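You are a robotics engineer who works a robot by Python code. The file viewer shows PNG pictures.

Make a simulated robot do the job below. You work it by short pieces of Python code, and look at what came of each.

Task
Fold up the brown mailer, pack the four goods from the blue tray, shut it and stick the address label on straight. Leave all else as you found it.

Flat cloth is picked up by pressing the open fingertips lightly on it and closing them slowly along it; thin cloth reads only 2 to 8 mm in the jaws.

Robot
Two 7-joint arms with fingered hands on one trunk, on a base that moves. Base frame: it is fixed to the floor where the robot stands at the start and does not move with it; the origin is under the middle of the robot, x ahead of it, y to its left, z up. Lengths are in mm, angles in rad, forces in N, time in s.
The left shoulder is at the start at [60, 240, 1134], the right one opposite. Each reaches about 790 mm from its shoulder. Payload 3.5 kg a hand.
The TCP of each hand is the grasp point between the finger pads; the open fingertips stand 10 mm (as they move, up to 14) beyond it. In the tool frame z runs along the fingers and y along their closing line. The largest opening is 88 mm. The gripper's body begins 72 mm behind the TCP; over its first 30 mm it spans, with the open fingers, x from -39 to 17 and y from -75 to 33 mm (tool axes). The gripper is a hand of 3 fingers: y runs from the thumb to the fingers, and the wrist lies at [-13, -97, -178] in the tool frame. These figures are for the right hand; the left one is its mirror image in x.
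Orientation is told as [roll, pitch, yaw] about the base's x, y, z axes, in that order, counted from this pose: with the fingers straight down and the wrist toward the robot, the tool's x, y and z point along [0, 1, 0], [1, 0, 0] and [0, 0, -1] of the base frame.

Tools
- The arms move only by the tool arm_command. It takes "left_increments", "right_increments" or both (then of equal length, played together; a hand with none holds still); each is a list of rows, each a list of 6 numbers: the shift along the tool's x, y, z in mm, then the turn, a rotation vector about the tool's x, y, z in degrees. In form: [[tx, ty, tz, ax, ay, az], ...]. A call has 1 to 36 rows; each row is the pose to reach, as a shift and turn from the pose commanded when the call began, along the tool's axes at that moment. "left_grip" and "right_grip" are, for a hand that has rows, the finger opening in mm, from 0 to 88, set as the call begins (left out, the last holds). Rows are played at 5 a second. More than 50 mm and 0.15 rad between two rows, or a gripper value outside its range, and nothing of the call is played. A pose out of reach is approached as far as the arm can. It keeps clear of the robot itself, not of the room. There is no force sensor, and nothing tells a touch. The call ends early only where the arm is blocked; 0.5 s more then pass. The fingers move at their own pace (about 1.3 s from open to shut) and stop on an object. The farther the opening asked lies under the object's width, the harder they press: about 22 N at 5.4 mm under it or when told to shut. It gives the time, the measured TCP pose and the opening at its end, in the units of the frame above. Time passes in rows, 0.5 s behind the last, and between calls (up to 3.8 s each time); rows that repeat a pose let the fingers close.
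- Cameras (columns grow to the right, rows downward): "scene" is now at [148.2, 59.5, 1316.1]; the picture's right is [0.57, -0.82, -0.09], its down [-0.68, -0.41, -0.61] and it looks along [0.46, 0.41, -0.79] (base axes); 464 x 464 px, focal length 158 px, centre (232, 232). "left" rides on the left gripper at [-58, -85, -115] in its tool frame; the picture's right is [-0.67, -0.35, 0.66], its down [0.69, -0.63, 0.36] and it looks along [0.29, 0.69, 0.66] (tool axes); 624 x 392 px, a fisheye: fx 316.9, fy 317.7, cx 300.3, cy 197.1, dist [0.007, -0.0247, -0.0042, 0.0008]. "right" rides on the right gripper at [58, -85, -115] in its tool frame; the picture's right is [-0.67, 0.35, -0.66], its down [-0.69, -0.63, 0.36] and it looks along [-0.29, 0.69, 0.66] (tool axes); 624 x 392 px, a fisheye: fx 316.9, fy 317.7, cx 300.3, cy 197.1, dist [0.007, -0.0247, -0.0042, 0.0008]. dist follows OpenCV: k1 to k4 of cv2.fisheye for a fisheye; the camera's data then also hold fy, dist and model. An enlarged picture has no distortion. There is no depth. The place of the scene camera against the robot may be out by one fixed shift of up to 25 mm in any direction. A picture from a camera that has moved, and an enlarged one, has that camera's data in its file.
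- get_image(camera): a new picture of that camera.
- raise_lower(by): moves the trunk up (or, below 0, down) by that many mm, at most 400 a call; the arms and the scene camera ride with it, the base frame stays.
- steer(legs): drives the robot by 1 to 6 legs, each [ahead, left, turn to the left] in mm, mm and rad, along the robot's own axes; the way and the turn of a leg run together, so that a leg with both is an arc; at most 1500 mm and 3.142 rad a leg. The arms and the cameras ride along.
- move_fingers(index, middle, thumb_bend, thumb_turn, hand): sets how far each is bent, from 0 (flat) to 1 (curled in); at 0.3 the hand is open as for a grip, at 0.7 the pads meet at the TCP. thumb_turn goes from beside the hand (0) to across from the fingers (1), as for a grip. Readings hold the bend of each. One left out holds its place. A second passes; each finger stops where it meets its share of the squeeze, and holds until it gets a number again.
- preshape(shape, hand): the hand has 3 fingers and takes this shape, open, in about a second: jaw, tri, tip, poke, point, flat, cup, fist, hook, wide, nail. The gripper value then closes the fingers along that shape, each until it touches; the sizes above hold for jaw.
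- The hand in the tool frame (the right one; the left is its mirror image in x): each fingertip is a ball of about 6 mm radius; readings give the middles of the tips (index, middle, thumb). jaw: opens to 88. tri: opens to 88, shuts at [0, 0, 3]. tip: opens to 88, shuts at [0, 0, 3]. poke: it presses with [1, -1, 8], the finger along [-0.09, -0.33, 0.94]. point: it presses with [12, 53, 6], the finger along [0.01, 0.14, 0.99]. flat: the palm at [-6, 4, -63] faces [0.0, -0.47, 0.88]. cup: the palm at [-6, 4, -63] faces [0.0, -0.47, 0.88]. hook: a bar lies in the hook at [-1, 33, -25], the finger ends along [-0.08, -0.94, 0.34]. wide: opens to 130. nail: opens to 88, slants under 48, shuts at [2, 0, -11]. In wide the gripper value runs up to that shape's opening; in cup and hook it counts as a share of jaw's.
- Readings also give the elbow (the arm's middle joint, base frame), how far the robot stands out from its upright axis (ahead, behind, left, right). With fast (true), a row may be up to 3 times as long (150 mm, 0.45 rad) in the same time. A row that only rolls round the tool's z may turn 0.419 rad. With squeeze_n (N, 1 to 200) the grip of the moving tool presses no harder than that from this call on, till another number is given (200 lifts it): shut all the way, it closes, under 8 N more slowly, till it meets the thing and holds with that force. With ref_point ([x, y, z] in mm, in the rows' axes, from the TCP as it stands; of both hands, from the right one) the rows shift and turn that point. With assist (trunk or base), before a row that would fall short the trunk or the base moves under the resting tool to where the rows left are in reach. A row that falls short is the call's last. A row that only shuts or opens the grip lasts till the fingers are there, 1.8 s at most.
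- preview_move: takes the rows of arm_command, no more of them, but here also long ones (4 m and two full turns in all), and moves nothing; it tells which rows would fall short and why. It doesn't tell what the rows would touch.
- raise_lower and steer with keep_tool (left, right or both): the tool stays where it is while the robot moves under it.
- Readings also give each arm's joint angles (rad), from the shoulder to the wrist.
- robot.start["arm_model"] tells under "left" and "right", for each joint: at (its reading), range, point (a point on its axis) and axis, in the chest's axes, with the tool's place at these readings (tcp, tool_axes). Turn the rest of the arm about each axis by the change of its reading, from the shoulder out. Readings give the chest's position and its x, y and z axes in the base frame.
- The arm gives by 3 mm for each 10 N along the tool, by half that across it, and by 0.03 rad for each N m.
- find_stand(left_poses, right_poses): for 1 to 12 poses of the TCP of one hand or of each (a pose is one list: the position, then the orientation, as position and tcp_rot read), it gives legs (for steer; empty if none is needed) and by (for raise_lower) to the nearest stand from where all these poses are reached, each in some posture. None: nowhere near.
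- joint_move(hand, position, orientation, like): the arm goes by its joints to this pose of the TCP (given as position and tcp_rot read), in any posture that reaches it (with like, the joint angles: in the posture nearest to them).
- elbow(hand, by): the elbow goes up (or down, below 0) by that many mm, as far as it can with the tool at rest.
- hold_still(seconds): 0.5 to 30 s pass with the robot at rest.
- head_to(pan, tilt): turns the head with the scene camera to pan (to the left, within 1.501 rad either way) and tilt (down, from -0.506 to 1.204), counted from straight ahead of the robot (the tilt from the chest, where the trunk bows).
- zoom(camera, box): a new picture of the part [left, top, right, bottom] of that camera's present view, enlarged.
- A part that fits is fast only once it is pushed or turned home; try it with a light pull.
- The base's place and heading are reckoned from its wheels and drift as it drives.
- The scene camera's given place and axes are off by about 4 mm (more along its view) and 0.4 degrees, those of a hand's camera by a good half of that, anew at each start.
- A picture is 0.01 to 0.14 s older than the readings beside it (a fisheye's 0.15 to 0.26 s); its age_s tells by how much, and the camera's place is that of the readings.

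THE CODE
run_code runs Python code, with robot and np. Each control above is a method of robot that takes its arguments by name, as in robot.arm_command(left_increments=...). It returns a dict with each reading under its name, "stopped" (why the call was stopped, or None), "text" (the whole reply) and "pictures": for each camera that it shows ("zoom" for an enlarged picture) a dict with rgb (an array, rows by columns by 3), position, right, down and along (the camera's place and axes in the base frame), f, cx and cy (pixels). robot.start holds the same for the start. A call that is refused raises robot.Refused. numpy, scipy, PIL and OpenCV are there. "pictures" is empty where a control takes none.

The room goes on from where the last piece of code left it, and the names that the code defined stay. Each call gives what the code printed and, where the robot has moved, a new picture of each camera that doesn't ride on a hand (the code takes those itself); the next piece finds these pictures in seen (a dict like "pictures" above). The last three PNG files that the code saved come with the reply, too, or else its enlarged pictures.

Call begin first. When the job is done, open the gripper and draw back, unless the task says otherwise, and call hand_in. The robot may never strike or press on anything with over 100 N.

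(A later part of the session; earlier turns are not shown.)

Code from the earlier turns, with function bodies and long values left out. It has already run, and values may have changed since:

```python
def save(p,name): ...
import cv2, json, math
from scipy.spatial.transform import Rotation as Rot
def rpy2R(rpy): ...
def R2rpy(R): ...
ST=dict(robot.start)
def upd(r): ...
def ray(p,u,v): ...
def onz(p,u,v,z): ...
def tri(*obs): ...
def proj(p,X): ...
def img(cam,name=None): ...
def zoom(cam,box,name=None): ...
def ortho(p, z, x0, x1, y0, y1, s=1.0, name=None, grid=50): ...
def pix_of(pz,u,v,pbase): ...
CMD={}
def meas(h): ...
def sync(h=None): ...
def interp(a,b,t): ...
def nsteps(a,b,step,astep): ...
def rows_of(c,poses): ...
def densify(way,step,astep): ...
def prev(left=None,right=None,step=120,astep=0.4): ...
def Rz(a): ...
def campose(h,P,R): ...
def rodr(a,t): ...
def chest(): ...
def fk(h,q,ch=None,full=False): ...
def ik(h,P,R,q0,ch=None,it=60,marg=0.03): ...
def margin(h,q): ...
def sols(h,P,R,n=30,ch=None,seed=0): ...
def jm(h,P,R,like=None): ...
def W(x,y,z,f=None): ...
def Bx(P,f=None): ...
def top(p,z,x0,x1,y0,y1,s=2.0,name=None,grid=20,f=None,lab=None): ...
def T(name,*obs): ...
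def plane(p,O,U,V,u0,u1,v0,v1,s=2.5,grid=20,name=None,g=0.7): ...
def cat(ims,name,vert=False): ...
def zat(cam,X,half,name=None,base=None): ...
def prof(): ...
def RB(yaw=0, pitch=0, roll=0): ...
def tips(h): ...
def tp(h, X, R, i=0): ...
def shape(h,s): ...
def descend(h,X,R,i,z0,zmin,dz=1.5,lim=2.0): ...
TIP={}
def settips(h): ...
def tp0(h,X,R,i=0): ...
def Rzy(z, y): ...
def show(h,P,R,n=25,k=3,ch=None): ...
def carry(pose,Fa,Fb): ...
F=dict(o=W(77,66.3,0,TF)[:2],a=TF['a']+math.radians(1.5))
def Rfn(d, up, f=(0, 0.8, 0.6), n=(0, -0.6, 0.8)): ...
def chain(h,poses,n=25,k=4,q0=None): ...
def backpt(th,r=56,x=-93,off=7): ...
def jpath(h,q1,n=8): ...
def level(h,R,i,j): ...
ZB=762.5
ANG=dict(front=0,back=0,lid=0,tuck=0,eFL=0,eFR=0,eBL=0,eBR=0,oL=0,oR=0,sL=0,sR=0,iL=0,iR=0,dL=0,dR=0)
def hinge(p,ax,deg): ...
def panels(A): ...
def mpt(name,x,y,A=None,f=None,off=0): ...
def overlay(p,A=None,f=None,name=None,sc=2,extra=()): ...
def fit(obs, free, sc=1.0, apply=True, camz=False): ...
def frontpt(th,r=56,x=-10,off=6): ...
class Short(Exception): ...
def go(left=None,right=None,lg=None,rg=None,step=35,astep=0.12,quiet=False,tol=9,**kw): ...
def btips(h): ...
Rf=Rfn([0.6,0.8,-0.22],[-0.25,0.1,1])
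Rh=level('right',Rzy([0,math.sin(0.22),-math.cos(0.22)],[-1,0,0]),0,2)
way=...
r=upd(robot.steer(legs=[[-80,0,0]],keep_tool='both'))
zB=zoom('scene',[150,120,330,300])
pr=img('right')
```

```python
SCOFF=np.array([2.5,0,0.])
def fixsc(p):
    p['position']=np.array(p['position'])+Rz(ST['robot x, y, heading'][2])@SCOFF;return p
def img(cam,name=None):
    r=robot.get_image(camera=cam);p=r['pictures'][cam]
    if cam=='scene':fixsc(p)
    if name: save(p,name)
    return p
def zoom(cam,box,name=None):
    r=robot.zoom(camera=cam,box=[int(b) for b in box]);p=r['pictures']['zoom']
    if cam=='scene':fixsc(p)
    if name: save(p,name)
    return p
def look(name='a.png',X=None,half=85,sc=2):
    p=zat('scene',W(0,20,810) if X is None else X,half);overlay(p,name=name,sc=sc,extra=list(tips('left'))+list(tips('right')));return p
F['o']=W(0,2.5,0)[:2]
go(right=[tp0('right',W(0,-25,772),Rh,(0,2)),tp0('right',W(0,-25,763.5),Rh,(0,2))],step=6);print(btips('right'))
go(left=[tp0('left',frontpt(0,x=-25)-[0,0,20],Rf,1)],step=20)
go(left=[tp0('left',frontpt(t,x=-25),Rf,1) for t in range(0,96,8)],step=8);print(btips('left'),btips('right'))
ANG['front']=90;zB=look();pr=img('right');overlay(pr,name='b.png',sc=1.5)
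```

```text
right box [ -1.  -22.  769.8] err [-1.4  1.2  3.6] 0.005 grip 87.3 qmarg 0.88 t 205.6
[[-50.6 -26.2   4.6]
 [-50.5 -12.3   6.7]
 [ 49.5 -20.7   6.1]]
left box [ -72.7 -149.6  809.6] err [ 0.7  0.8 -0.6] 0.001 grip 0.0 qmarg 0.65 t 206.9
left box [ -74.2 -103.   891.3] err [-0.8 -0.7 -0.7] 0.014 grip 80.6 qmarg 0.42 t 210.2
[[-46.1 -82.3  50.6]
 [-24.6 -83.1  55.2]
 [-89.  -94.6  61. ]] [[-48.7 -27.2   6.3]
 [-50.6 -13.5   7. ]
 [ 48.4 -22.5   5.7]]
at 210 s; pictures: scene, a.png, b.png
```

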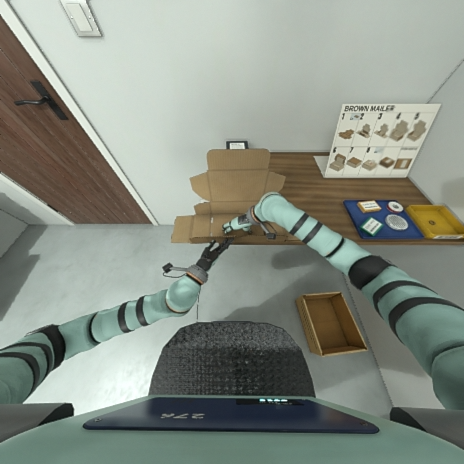

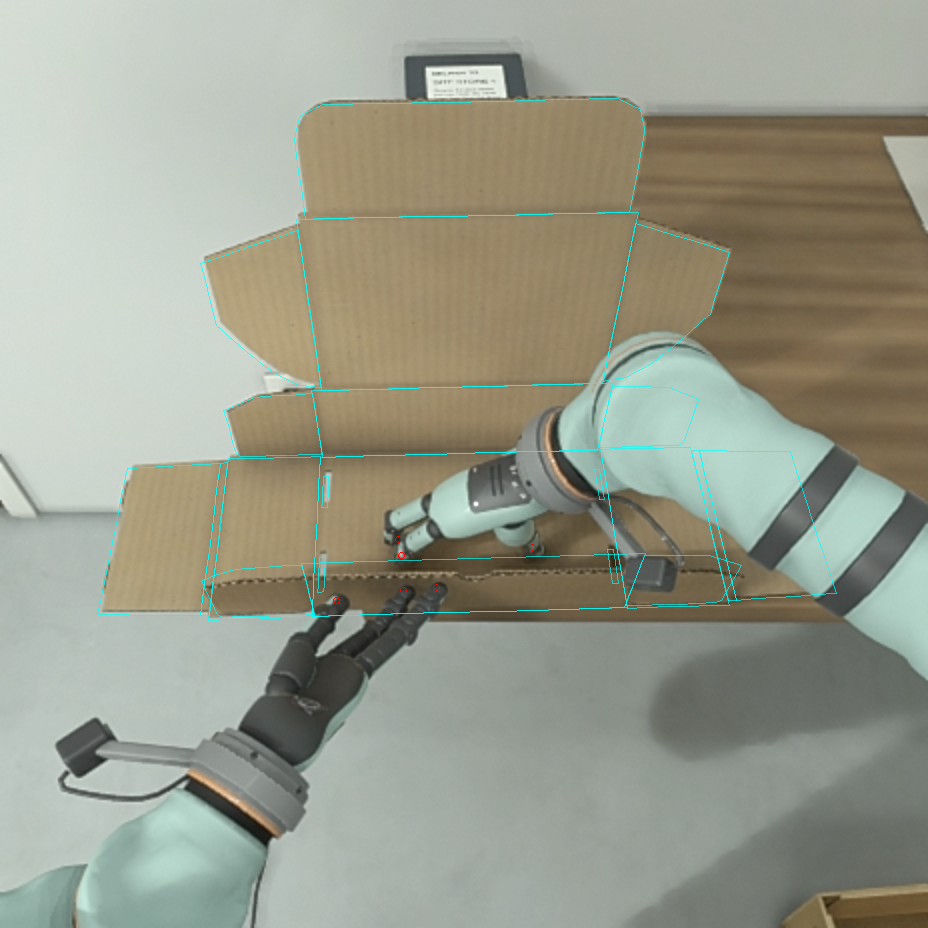

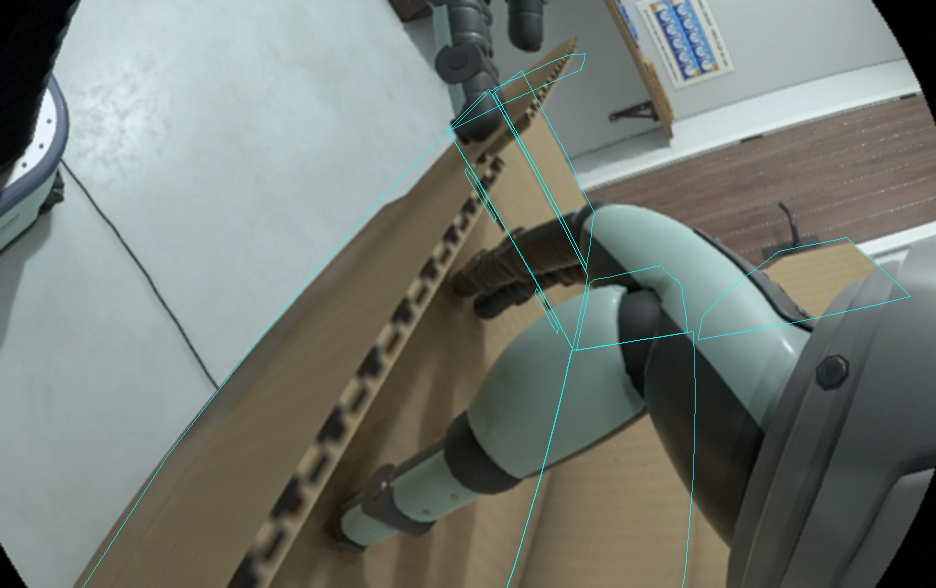

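```python
go(left=[tp0('left',frontpt(t,x=-25,off=8),Rf,1) for t in (70,50,35)],step=12)
ANG['front']=45;look('c.png')
go(right=[tp0('right',W(0,-25,782),Rh,(0,2)),tp0('right',W(0,20,782),Rh,(0,2)),tp0('right',W(0,20,763.5),Rh,(0,2))],step=12);print(btips('right'))
go(left=[tp0('left',frontpt(t,x=-25,off=3,r=54),Rf,1) for t in (50,65,80,90,100,108,116,123,129,134)],step=8);print(btips('left'),btips('right'))
ANG['front']=130;zB=look();pr=img('right');overlay(pr,name='b.png',sc=1.5)
```

```text
left box [ -74.1 -144.4  860.4] err [-0.7  0.4 -1.4] 0.003 grip 0.0 qmarg 0.46 t 211.9
right box [  0.1  21.8 770.7] err [-0.4  0.1  4.5] 0.005 grip 82.3 qmarg 0.82 t 214.0
[[-49.8  17.3   5.7]
 [-50.1  31.1   7.5]
 [ 49.8  22.3   6.3]]
left box [-71.9 -59.8 877.7] err [ 1.5 -0.8  0.5] 0.011 grip 80.6 qmarg 0.57 t 217.7
[[-43.7 -34.6  43.1]
 [-23.3 -38.8  44.6]
 [-86.6 -51.2  47.4]] [[-48.3  19.3   4.5]
 [-49.7  33.6   8.6]
 [ 47.9  23.8   7.1]]
at 218 s; pictures: scene, c.png, a.png, b.png
```

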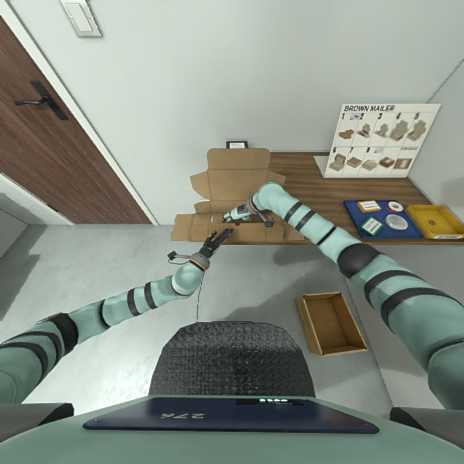

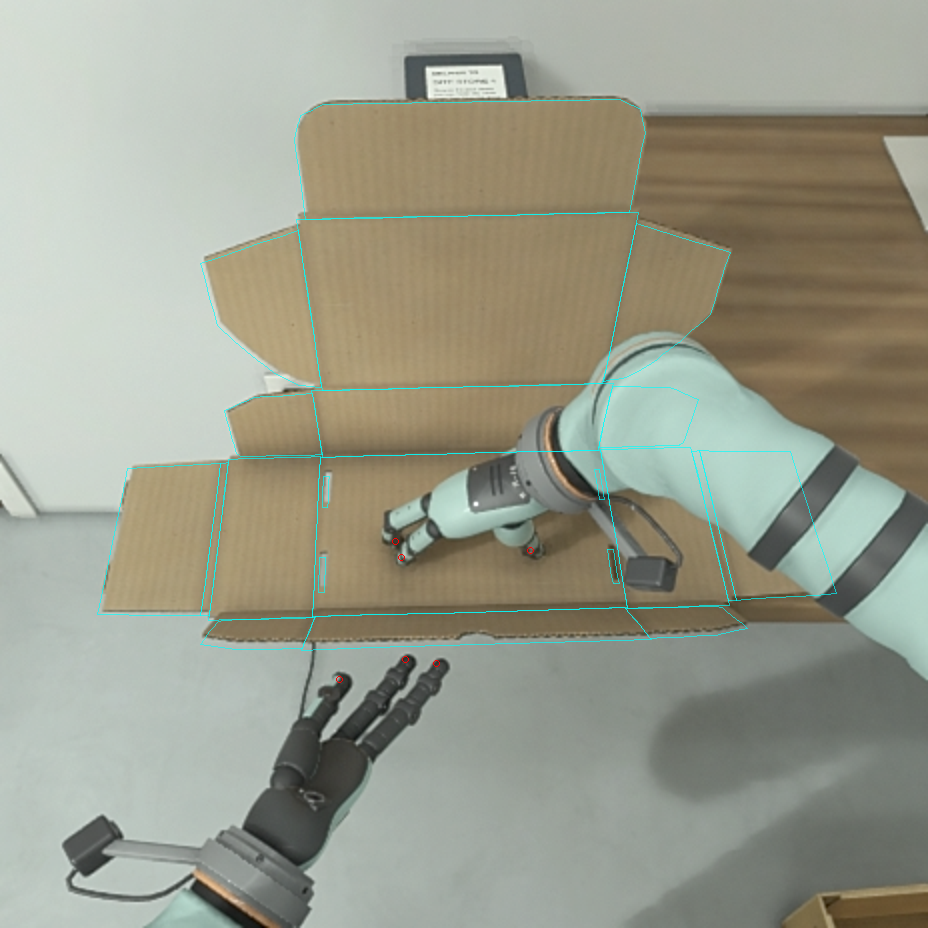

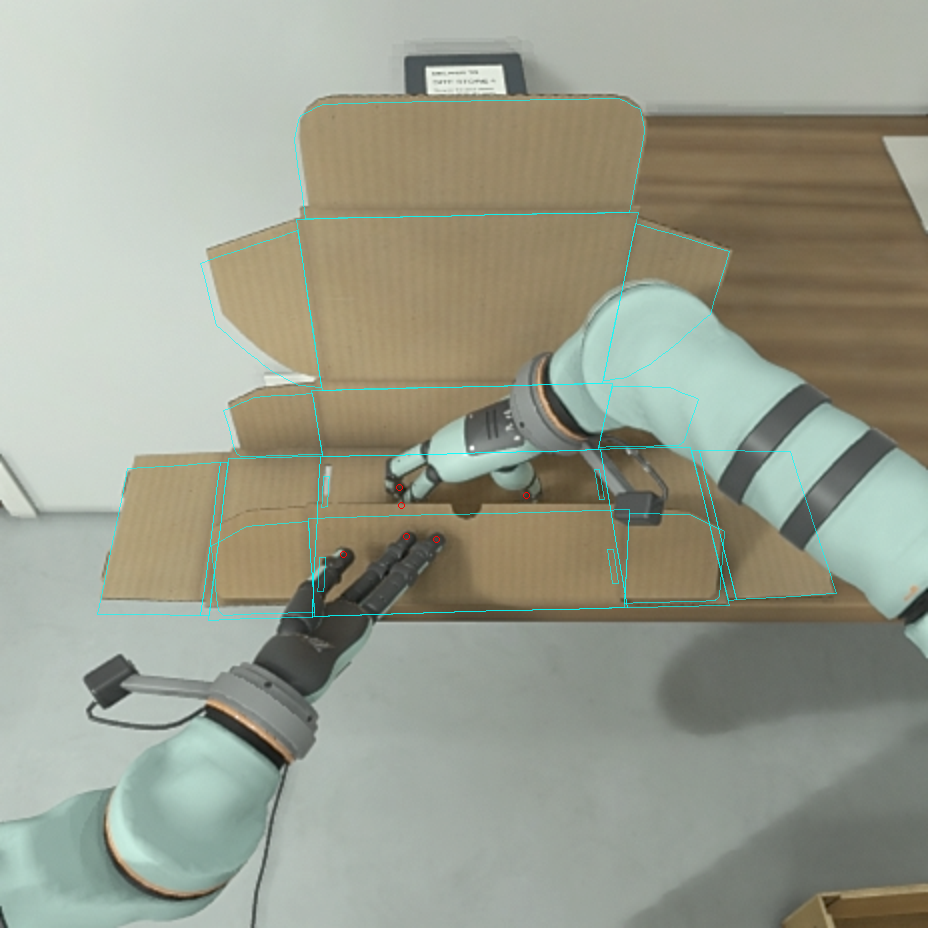

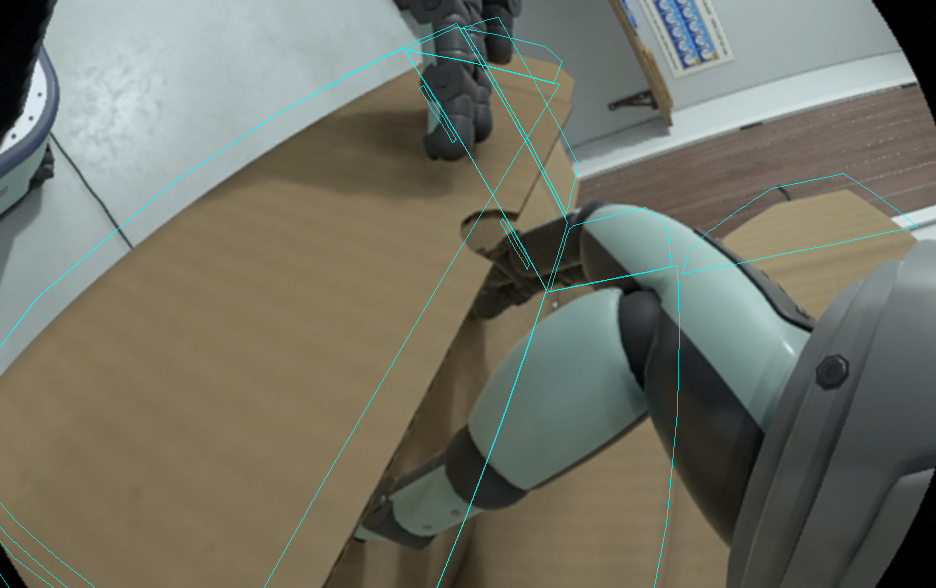

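```python
zA=zB
go(left=[tp0('left',frontpt(t,x=-25,off=8),Rf,1) for t in (120,105,90,75,60)],step=10)
upd(robot.hold_still(seconds=1.0))
ANG['front']=90;zB=look();pr=img('right');overlay(pr,name='b.png',sc=1.5)
```

```text
left box [ -72.2 -129.2  881. ] err [1.3 0.1 0.3] 0.004 grip 0.0 qmarg 0.42 t 223.0
at 225 s; pictures: scene, a.png, b.png
```

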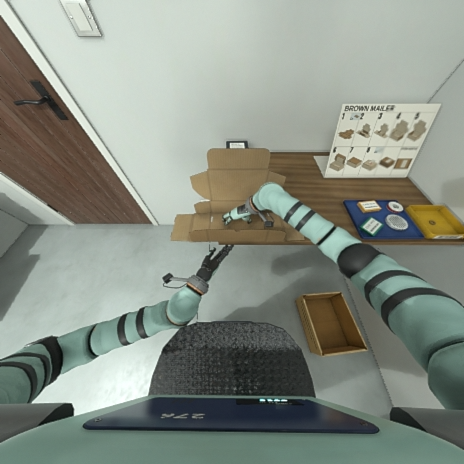

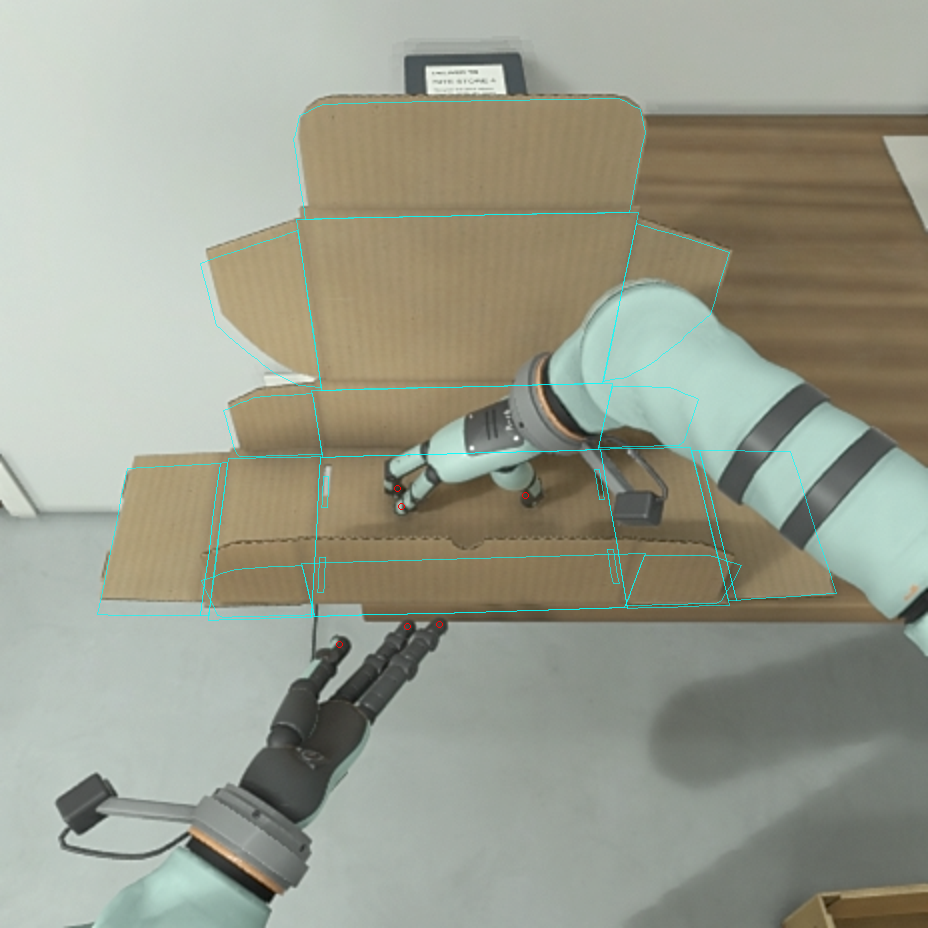

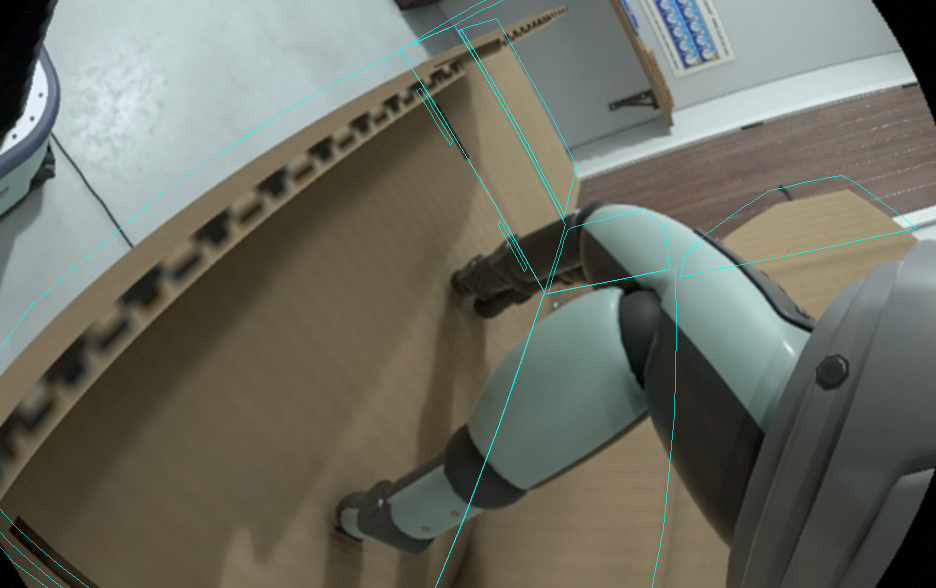

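```python
obs=[(zB,'base',-107.5,37.7,328,481),(zB,'iL',-266,66,135,457),(zB,'iL',-266,-66,102,598),(zB,'oL',-186.5,-73,208,607),(zB,'iR',266,-66,836,593),
(zB,'lid',-103.5,285.5,300,208),(zB,'lid',103.5,285.5,638,207),(zB,'dL',-167.5,256,206,249),(zB,'dR',167.5,256,731,248),(zB,'back',-103.5,145.5,321,382),(zB,'base',-111,-72.5,316,604),
(zB,'front',0,-145,465,538),(zB,'eFL',-179,-127,202,555),(zB,'eFR',179,-127,737,556)]
fit(obs,['x','y','a','back','lid','front'],2)
ANG_=dict(ANG);fit([(zA,'front',0,-145,467,504),(zA,'eFL',-179,-127,213,520)],['front'],2,apply=False)
```

```text
{'back': np.float64(88.3), 'lid': np.float64(-3.0), 'front': np.float64(97.3)} F in TF [78.3 71.4] 0.39 rms 0.96 
{'front': np.float64(141.3)} F in TF [78.3 71.4] 0.39 rms 2.46
at 225 s; pictures: none, as the robot has not moved
```

```python
go(left=[tp0('left',W(-120,-190,850),Rf,1),tp0('left',W(-250,-150,900),Rf,1)])
shape('left','point');settips('left');print(TIP['left'])
RpL=RB(-90,5)
def earpt(side,fb,phi,r=52,z=29,off=6.5):
    s=-1 if side=='L' else 1;t=-1 if fb=='F' else 1;p=math.radians(phi)
    return W(s*(111+r*math.cos(p)+off*math.sin(p)),t*(72.5-r*math.sin(p)+off*math.cos(p)),ZB+z)
poses=[tp0('left',W(-250,-120,900),RpL),tp0('left',W(-80,-60,820),RpL)]+[tp0('left',earpt('L',fb,t),RpL) for fb in 'FB' for t in(0,60,125)]
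chain('left',poses,k=3);print(ST['left_joint angles'])
prev(left=poses[:1],step=40,astep=0.14)
```

```text
left box [-297.6 -172.   973.8] err [ 0.3  1.  -0.9] 0.002 grip 0.0 qmarg 0.09 t 229.8
[[-11.8  52.7  -0.5]
 [  8.4  -5.8 -48.5]
 [-14.6  25.8 -23.1]]
  none
[-0.147, 1.62, -0.693, 2.424, -1.379, -0.995, -0.059]
left hand would fall short: row 3, 4, 5, 6, 7, 8, 9, 10, 11, 12, 13, 14, 15, 16, 17, 18, 19 (row 3: joint 4 at its end (1 is at the shoulder); short by 5.0 mm and 0.105 rad; another posture of the arm reaches the last pose; with assist the robot looks for a place from which the rows are in reach)
left fingertips at the last pose, as now bent (base frame): [[274.0, -74.0, 900.0], [208.0, -70.0, 942.0], [247.0, -84.0, 920.0]]
at 233 s; pictures: scene
```

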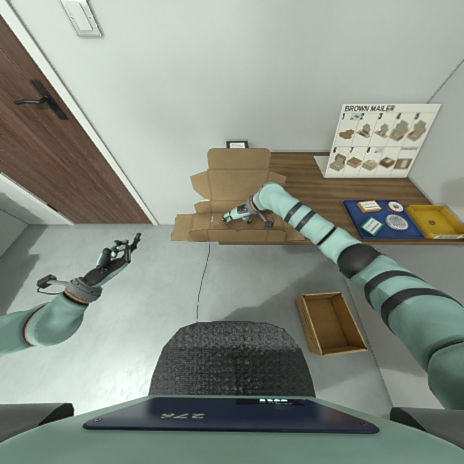

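```python
for p in poses:
    print(Bx(p[0]).round());show('left',*p,k=2)
print(Bx(np.array(ST['chest position'])))
```

```text
[-302. -108.  895.]
 sols 14
   [ 0.622  1.33  -0.515  1.808 -1.52   1.43   1.567] 0.71 [  56. -374. 1074.]
   [ 0.484  1.057 -0.162  1.799  2.349 -1.803 -0.5  ] 0.51 [  82. -371.  999.]
[-132.  -48.  815.]
 sols 16
   [ 0.733  0.592 -0.456  1.567  1.872 -1.644 -0.452] 0.95 [ 178. -263.  935.]
   [ 1.814  0.848 -2.256  1.579 -0.002  0.537  1.089] 0.31 [ 172. -164. 1196.]
[-215.  -67.  786.]
 sols 18
   [ 0.745  0.966 -0.753  1.583 -1.734  1.277  1.641] 0.93 [ 103. -304.  997.]
   [ 0.57   0.694 -0.33   1.572  1.965 -1.699 -0.616] 0.9 [ 151. -315.  928.]
[-195.  -19.  786.]
 sols 18
   [ 0.904  0.854 -0.836  1.352 -1.7    1.304  1.568] 1.16 [ 127. -255. 1002.]
   [ 0.726  0.594 -0.35   1.341  1.935 -1.724 -0.669] 0.93 [ 175. -265.  936.]
[-139.  -14.  786.]
 sols 16
   [ 0.766  0.465 -0.357  1.33   1.816 -1.714 -0.599] 0.87 [ 209. -244.  926.]
   [ 1.743  0.736 -2.294  1.341  0.07   0.682  0.96 ] 0.27 [ 192. -147. 1167.]
[-215.   91.  786.]
 sols 0
[-195.   43.  786.]
 sols 18
   [ 1.311  0.791 -1.475  0.941 -1.016  1.154  1.262] 0.91 [ 159. -182. 1071.]
   [ 0.938  0.478 -0.297  0.924  1.898 -1.774 -0.842] 0.88 [ 207. -205.  966.]
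[-139.   38.  786.]
 sols 16
   [ 1.46   0.715 -1.752  0.999 -0.714  0.962  1.307] 0.81 [ 184. -156. 1095.]
   [ 0.938  0.379 -0.298  0.981  1.791 -1.733 -0.762] 0.78 [ 234. -197.  955.]
[ -24.655 -519.041 1136.7  ]
at 233 s; pictures: none, as the robot has not moved
```

```python
pA=tp0('left',W(-280,-120,920),RpL)
q,e=ik('left',*pA,[0.484,1.057,-0.162,1.799,2.349,-1.803,-0.5]);print(q,e)
try: jm('left',*pA,q)
except Exception as ex:
    print(ex);q,e=ik('left',*pA,[0.622,1.33,-0.515,1.808,-1.52,1.43,1.567]);jm('left',*pA,q)
go(right=tp0('right',W(0,10,790),Rh,(0,2)))
r=upd(robot.steer(legs=[[80,0,0]],keep_tool='both'));print(r['stopped'],ST['robot x, y, heading']);sync()
chain('left',densify({'left':poses},40,0.12)['left'],q0=ST['left_joint angles'])
zB=look();pl=img('left');overlay(pl,name='b.png',sc=1.5)
```

```text
[ 0.478  1.131 -0.119  1.754  2.454 -1.853 -0.528] 6.627716785945769e-05
left at [190.9 -84.8 913.7] q [0.475, 1.159, -0.138, 1.772, 2.456, -1.815, -0.548] elbow [67.2, -382.3, 1026.8] t 238.8
right box [ -1.4  11.9 793.1] err [-1.9  0.2  0.4] 0.003 grip 82.8 qmarg 0.85 t 239.8
None [577.8, -345.3, 1.819]
   0.41 [ 0.169  1.172 -0.003  2.097  2.337 -1.647 -0.521] [ 0.729  0.594 -0.504  1.48   1.859 -1.558 -0.569] [-539. -350. 1015.]
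at 242 s; pictures: scene, a.png, b.png
```

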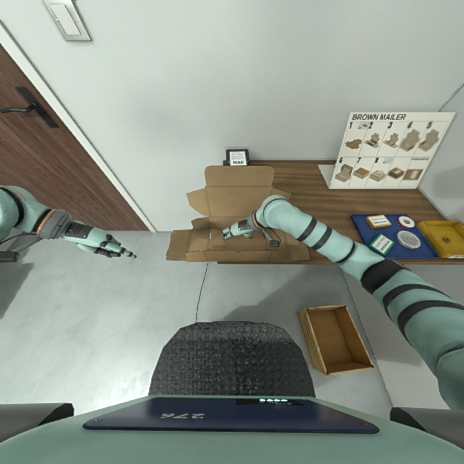

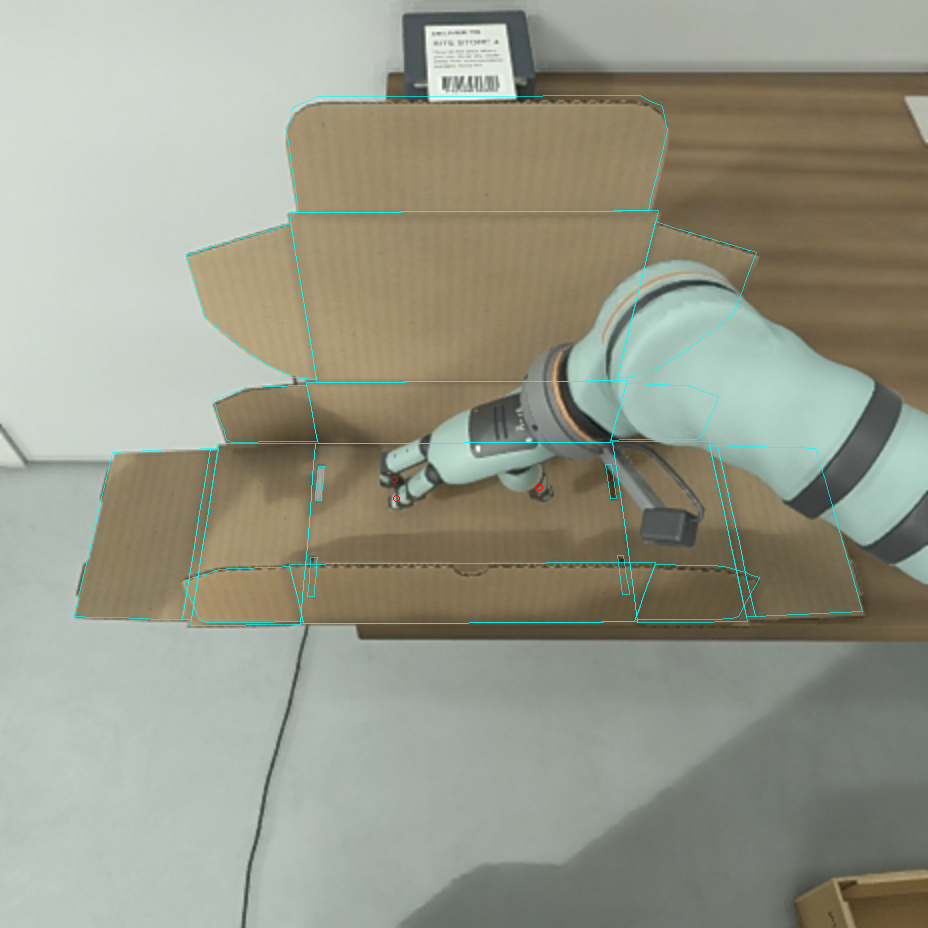

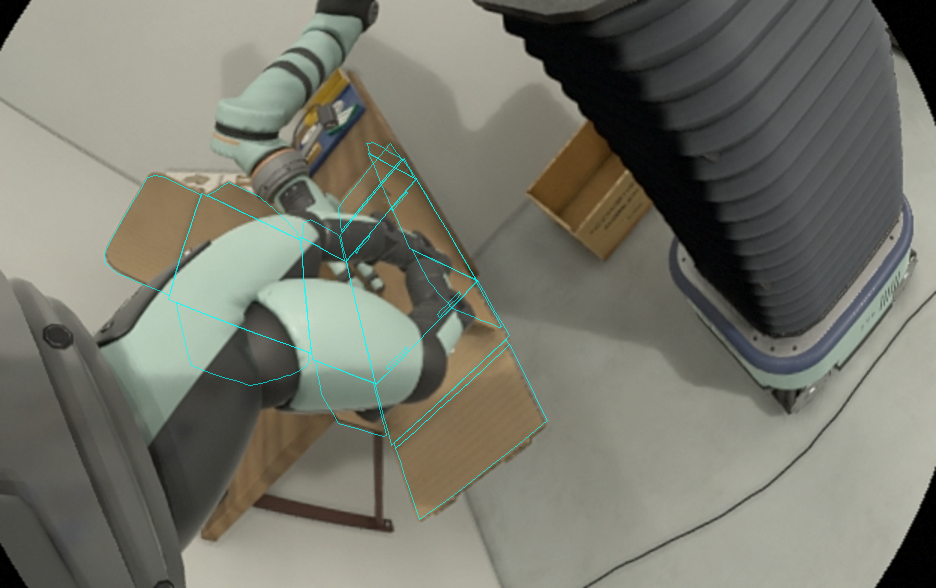

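```python
go(right=[tp0('right',W(10,15,775),Rh,(0,2)),tp0('right',W(10,15,763.5),Rh,(0,2))],step=8)
go(left=[tp0('left',W(-80,-48,880),RpL),tp0('left',W(-80,-48,822),RpL)],step=25);print(btips('left'))
go(left=[tp0('left',frontpt(t,x=-80,off=-7,r=58),RpL) for t in (100,90,80,70,62,55)],step=8);print(btips('left'))
ANG['front']=55;look('b.png')
go(left=[tp0('left',frontpt(t,x=-80,off=-7,r=58),RpL) for t in (70,85,100,110)]+[tp0('left',W(-80,-48,870),RpL)],step=10)
ANG['front']=90;zB=look()
```

```text
right box [  9.6  15.7 769.9] err [-0.9 -1.1  3.7] 0.006 grip 87.7 qmarg 0.85 t 243.3
left box [-131.4  -36.   819.3] err [1.  0.2 2.4] 0.007 grip 80.5 qmarg 0.63 t 246.9
[[ -79.8  -47.1   61.1]
 [-141.1  -27.6  104.7]
 [-107.6  -50.7   81.9]]
left box [-131.3  -88.2  809.1] err [1.1 0.1 1.2] 0.003 grip 0.0 qmarg 0.44 t 249.6
[[ -78.3  -98.8   50.9]
 [-141.2  -79.9   94.4]
 [-107.6 -102.9   71.8]]
left box [-131.9  -35.1  866.3] err [0.5 1.1 1.4] 0.003 grip 0.0 qmarg 0.55 t 253.5
at 254 s; pictures: scene, b.png, a.png
```

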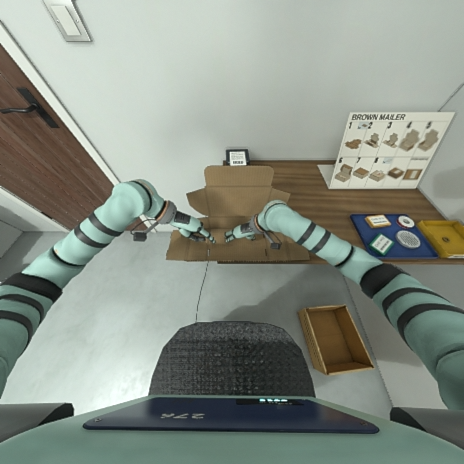

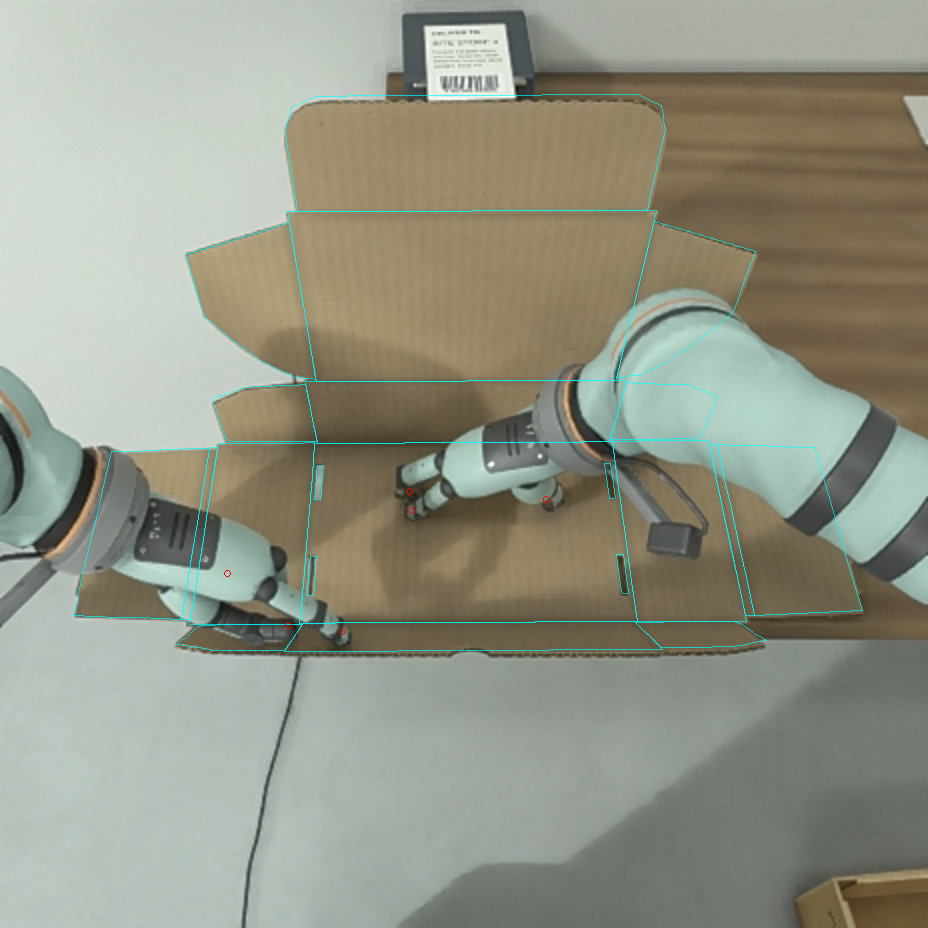

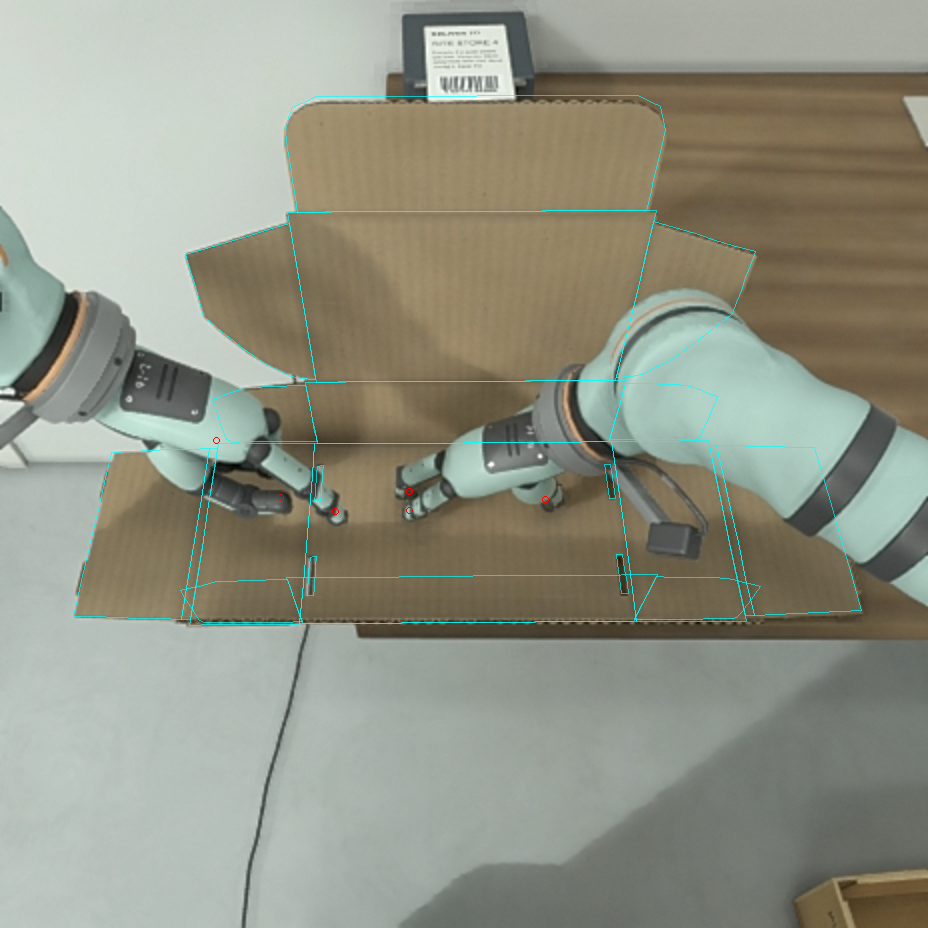

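```python
go(left=[tp0('left',W(-80,-125,870),RpL),tp0('left',frontpt(52,x=-80,off=8,r=58),RpL)],step=25)
go(left=[tp0('left',frontpt(t,x=-80,off=6,r=56),RpL) for t in (65,80,92,104,114,122,129)],step=8);print(btips('left'))
ANG['front']=129;zA=look('b.png')
go(left=[tp0('left',frontpt(t,x=-80,off=8,r=56),RpL) for t in (115,100,85,70)]+[tp0('left',W(-150,-115,830),RpL)],step=10)
ANG['front']=90;zB=look()
```

```text
left box [-132.8 -105.3  803.3] err [-0.3 -2.5  6.1] 0.014 grip 0.0 qmarg 0.4 t 257.6
left box [-131.9  -31.1  805.8] err [ 0.5 -1.   2.1] 0.009 grip 0.0 qmarg 0.67 t 260.5
[[ -79.5  -44.1   48.4]
 [-140.3  -23.8   90.4]
 [-108.4  -45.9   68.6]]
left box [-202.  -104.   825.7] err [ 0.5 -0.8  0.8] 0.003 grip 80.5 qmarg 0.38 t 264.8
at 265 s; pictures: scene, b.png, a.png
```

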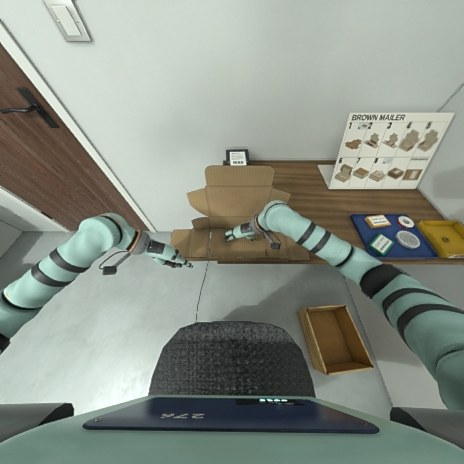

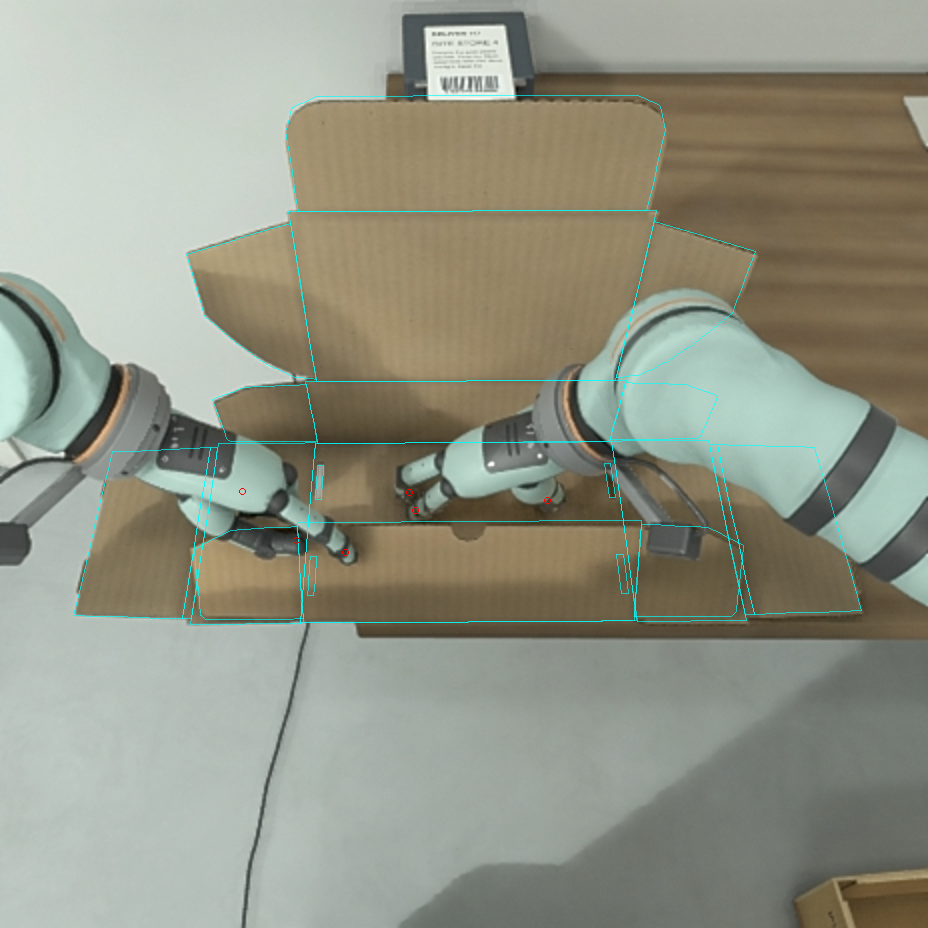

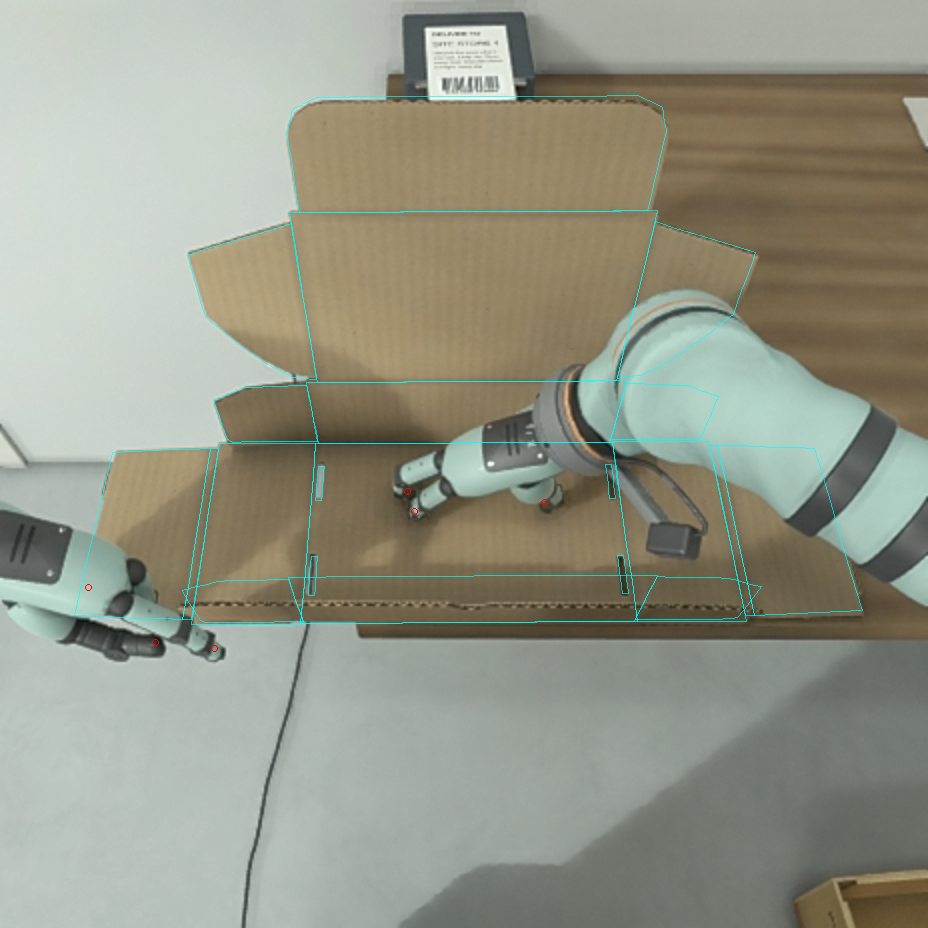

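```python
Rq=RB(-40,8)
go(left=[tp0('left',W(-120,-135,830),Rq),tp0('left',frontpt(58,x=-70,off=8,r=56),Rq)],step=25);print(btips('left'))
go(left=[tp0('left',frontpt(t,x=-70,off=6,r=56),Rq) for t in (70,80,92,104,114,122,129,133)],step=8);print(btips('left'))
ANG['front']=131;zA=look('b.png')
go(left=[tp0('left',frontpt(t,x=-70,off=8,r=56),Rq) for t in (115,100,85,70)]+[tp0('left',W(-150,-115,815),Rq)],step=10)
ANG['front']=90;zB=look()
```

```text
STOPPED None ['left']
clock: 268.9
left_position: [355.9, -83.6, 822.8]
left_tcp_rot: [0.007, -0.129, 0.908]
left_grip_width: 80.5
left_fingertips: [[-10.7, 51.3, 0.1], [8.7, -6.7, -47.7], [-14.6, 25.8, -23.1]]
left_joint angles: [-0.103, 0.45, -0.166, 2.512, 1.234, -1.658, 0.155]
left hand out of reach, approached as far as the arm can: row 7 (row 7: joint 4 at its end (1 is at the shoulder); short by 9.0 mm and 0.105 rad)
right_position: [489.0, 121.4, 771.1]
right_tcp_rot: [-0.218, -0.024, -2.862]
right_grip_width: 75.6
right_fingertips: [[3.7, 44.0, 3.9], [-9.8, 50.0, 3.2], [1.2, -48.7, 0.6]]
right_joint angles: [0.78, 0.548, -0.787, 1.663, 1.452, -1.229, -0.457]
left joints allow a turn about the tool's z of: [4.538, 0.0]
robot x, y, heading: [577.8, -345.5, 1.819]
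Traceback (most recent call last):
  File "code67", line 3, in <module>
    go(left=[tp0('left',W(-120,-135,830),Rq),tp0('left',frontpt(58,x=-70,off=8,r=56),Rq)],step=25);print(btips('left'))
    ~~^^^^^^^^^^^^^^^^^^^^^^^^^^^^^^^^^^^^^^^^^^^^^^^^^^^^^^^^^^^^^^^^^^^^^^^^^^^^^^^^^^^^^^^^^^^^
  File "code55", line 20, in go
    raise Short()
Short
at 269 s; pictures: scene
```

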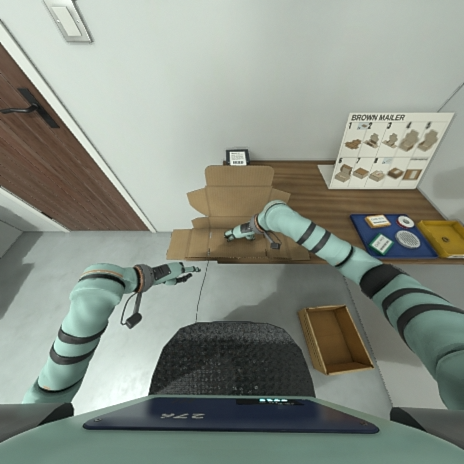

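```python
Rq=RB(-55,10)
way=[tp0('left',W(-50,-122,815),Rq),tp0('left',frontpt(60,x=-45,off=8,r=56),Rq)]
go(left=way,step=25);print(btips('left'))
go(left=[tp0('left',frontpt(t,x=-45,off=6,r=56),Rq) for t in (70,80,92,104,114,122,129,133)],step=8);print(btips('left'))
ANG['front']=131;zA=look('b.png')
go(left=[tp0('left',frontpt(t,x=-45,off=8,r=56),Rq) for t in (115,100,85,70)]+[tp0('left',W(-130,-112,810),RB(-80,5))],step=10)
ANG['front']=90;zB=look()
```

```text
left box [ -94.3 -128.3  798.9] err [-0.1 -0.8  2.5] 0.004 grip 80.5 qmarg 0.16 t 272.3
[[ -46.8 -107.9   45.2]
 [-111.5 -129.6   82.2]
 [ -68.4 -127.8   63.6]]
left box [-92.6 -60.2 797.9] err [ 1.7 -1.5  1. ] 0.007 grip 0.0 qmarg 0.36 t 275.3
[[ -43.2  -40.3   44.2]
 [-109.8  -61.5   81.2]
 [ -66.7  -60.1   62.7]]
left box [-181.5 -111.1  804.1] err [ 2.2 -1.6 -0.8] 0.007 grip 0.0 qmarg 0.32 t 280.5
at 281 s; pictures: scene, b.png, a.png
```

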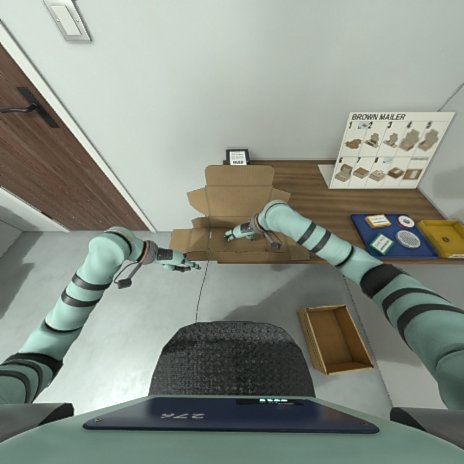

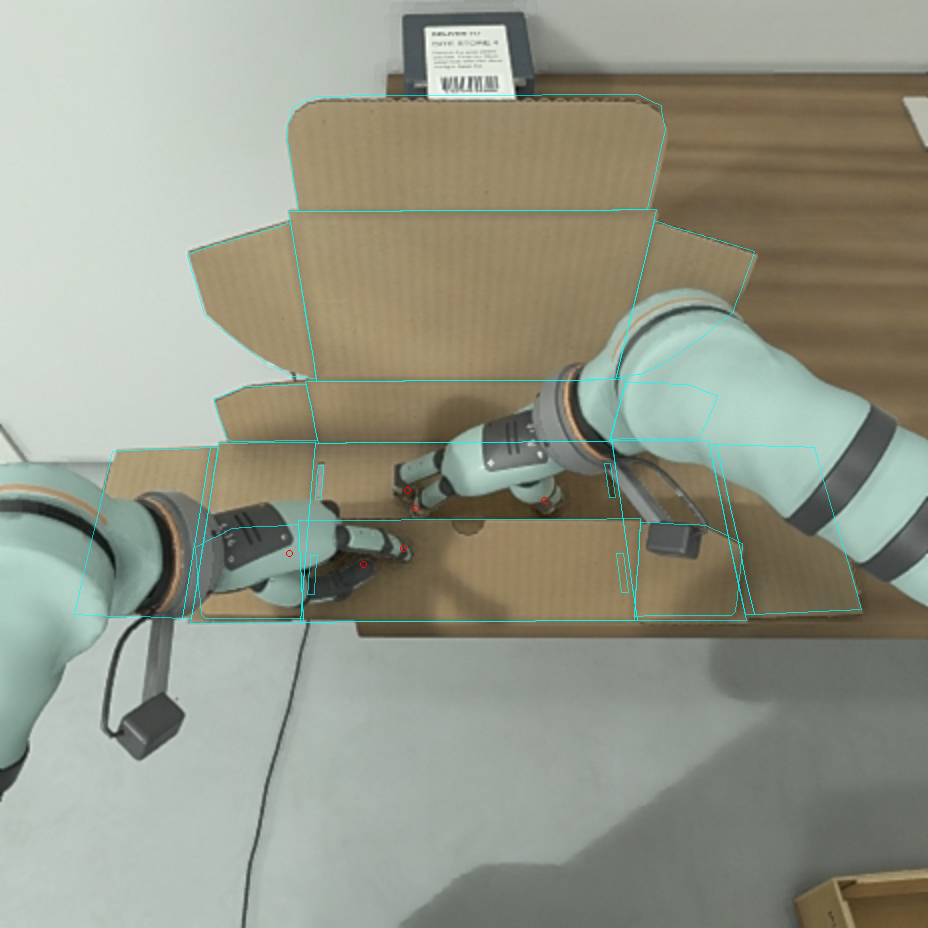

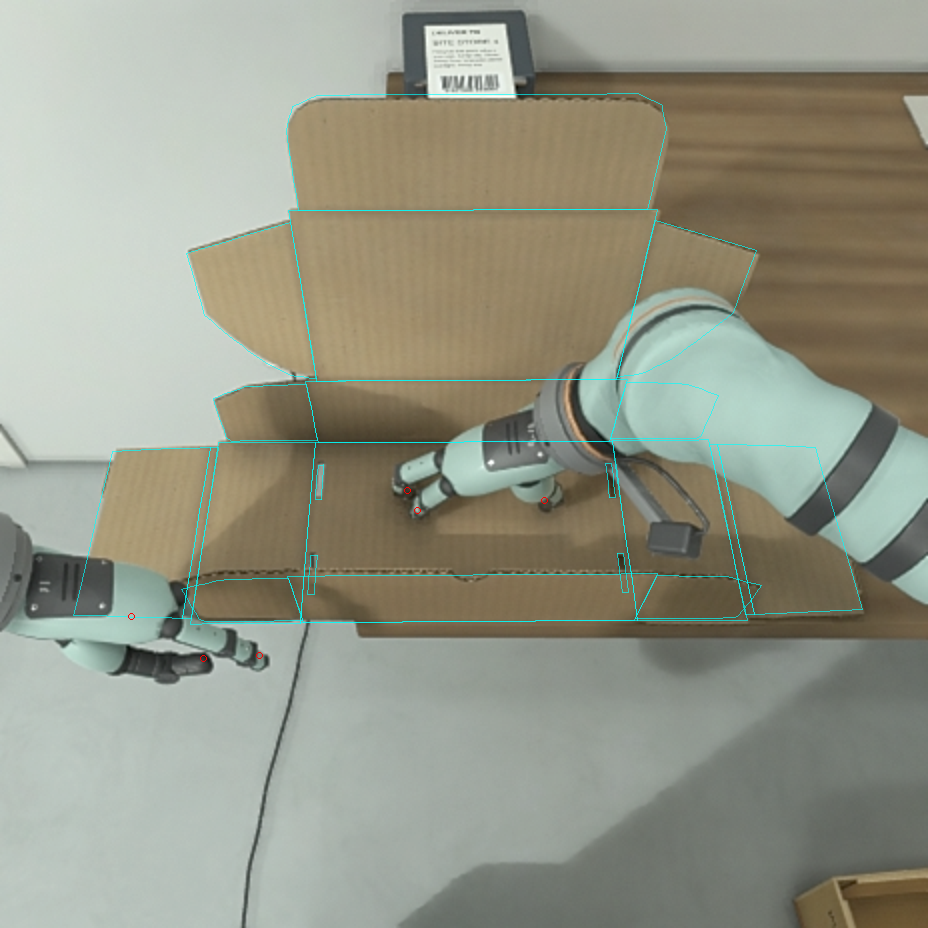

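```python
ANG['front']=91
RpL=RB(-85,5)
go(left=[tp0('left',earpt('L','F',0,off=25),RpL)],step=20)
go(left=[tp0('left',earpt('L','F',t),RpL) for t in range(0,129,8)],step=8);print(btips('left'))
ANG['eFL']=128;zA=look('b.png')
go(left=[tp0('left',earpt('L','F',t,off=8),RpL) for t in (115,100,85,70,55)]+[tp0('left',W(-200,-35,795),RpL)],step=10)
ANG['eFL']=90;zB=look()
```

```text
left box [-214.2  -91.6  785.9] err [ 2.1 -1.3 -0.5] 0.002 grip 0.0 qmarg 0.48 t 283.8
left box [-136.2  -24.3  785.7] err [ 1.1 -4.  -0.7] 0.004 grip 80.4 qmarg 0.71 t 288.1
[[ -82.8  -32.2   27.8]
 [-147.8  -16.4   70.1]
 [-111.4  -36.7   48.5]]
left box [-252.1  -29.   788.8] err [ 1.2 -1.1 -1.1] 0.003 grip 80.4 qmarg 0.74 t 292.5
at 293 s; pictures: scene, b.png, a.png
```

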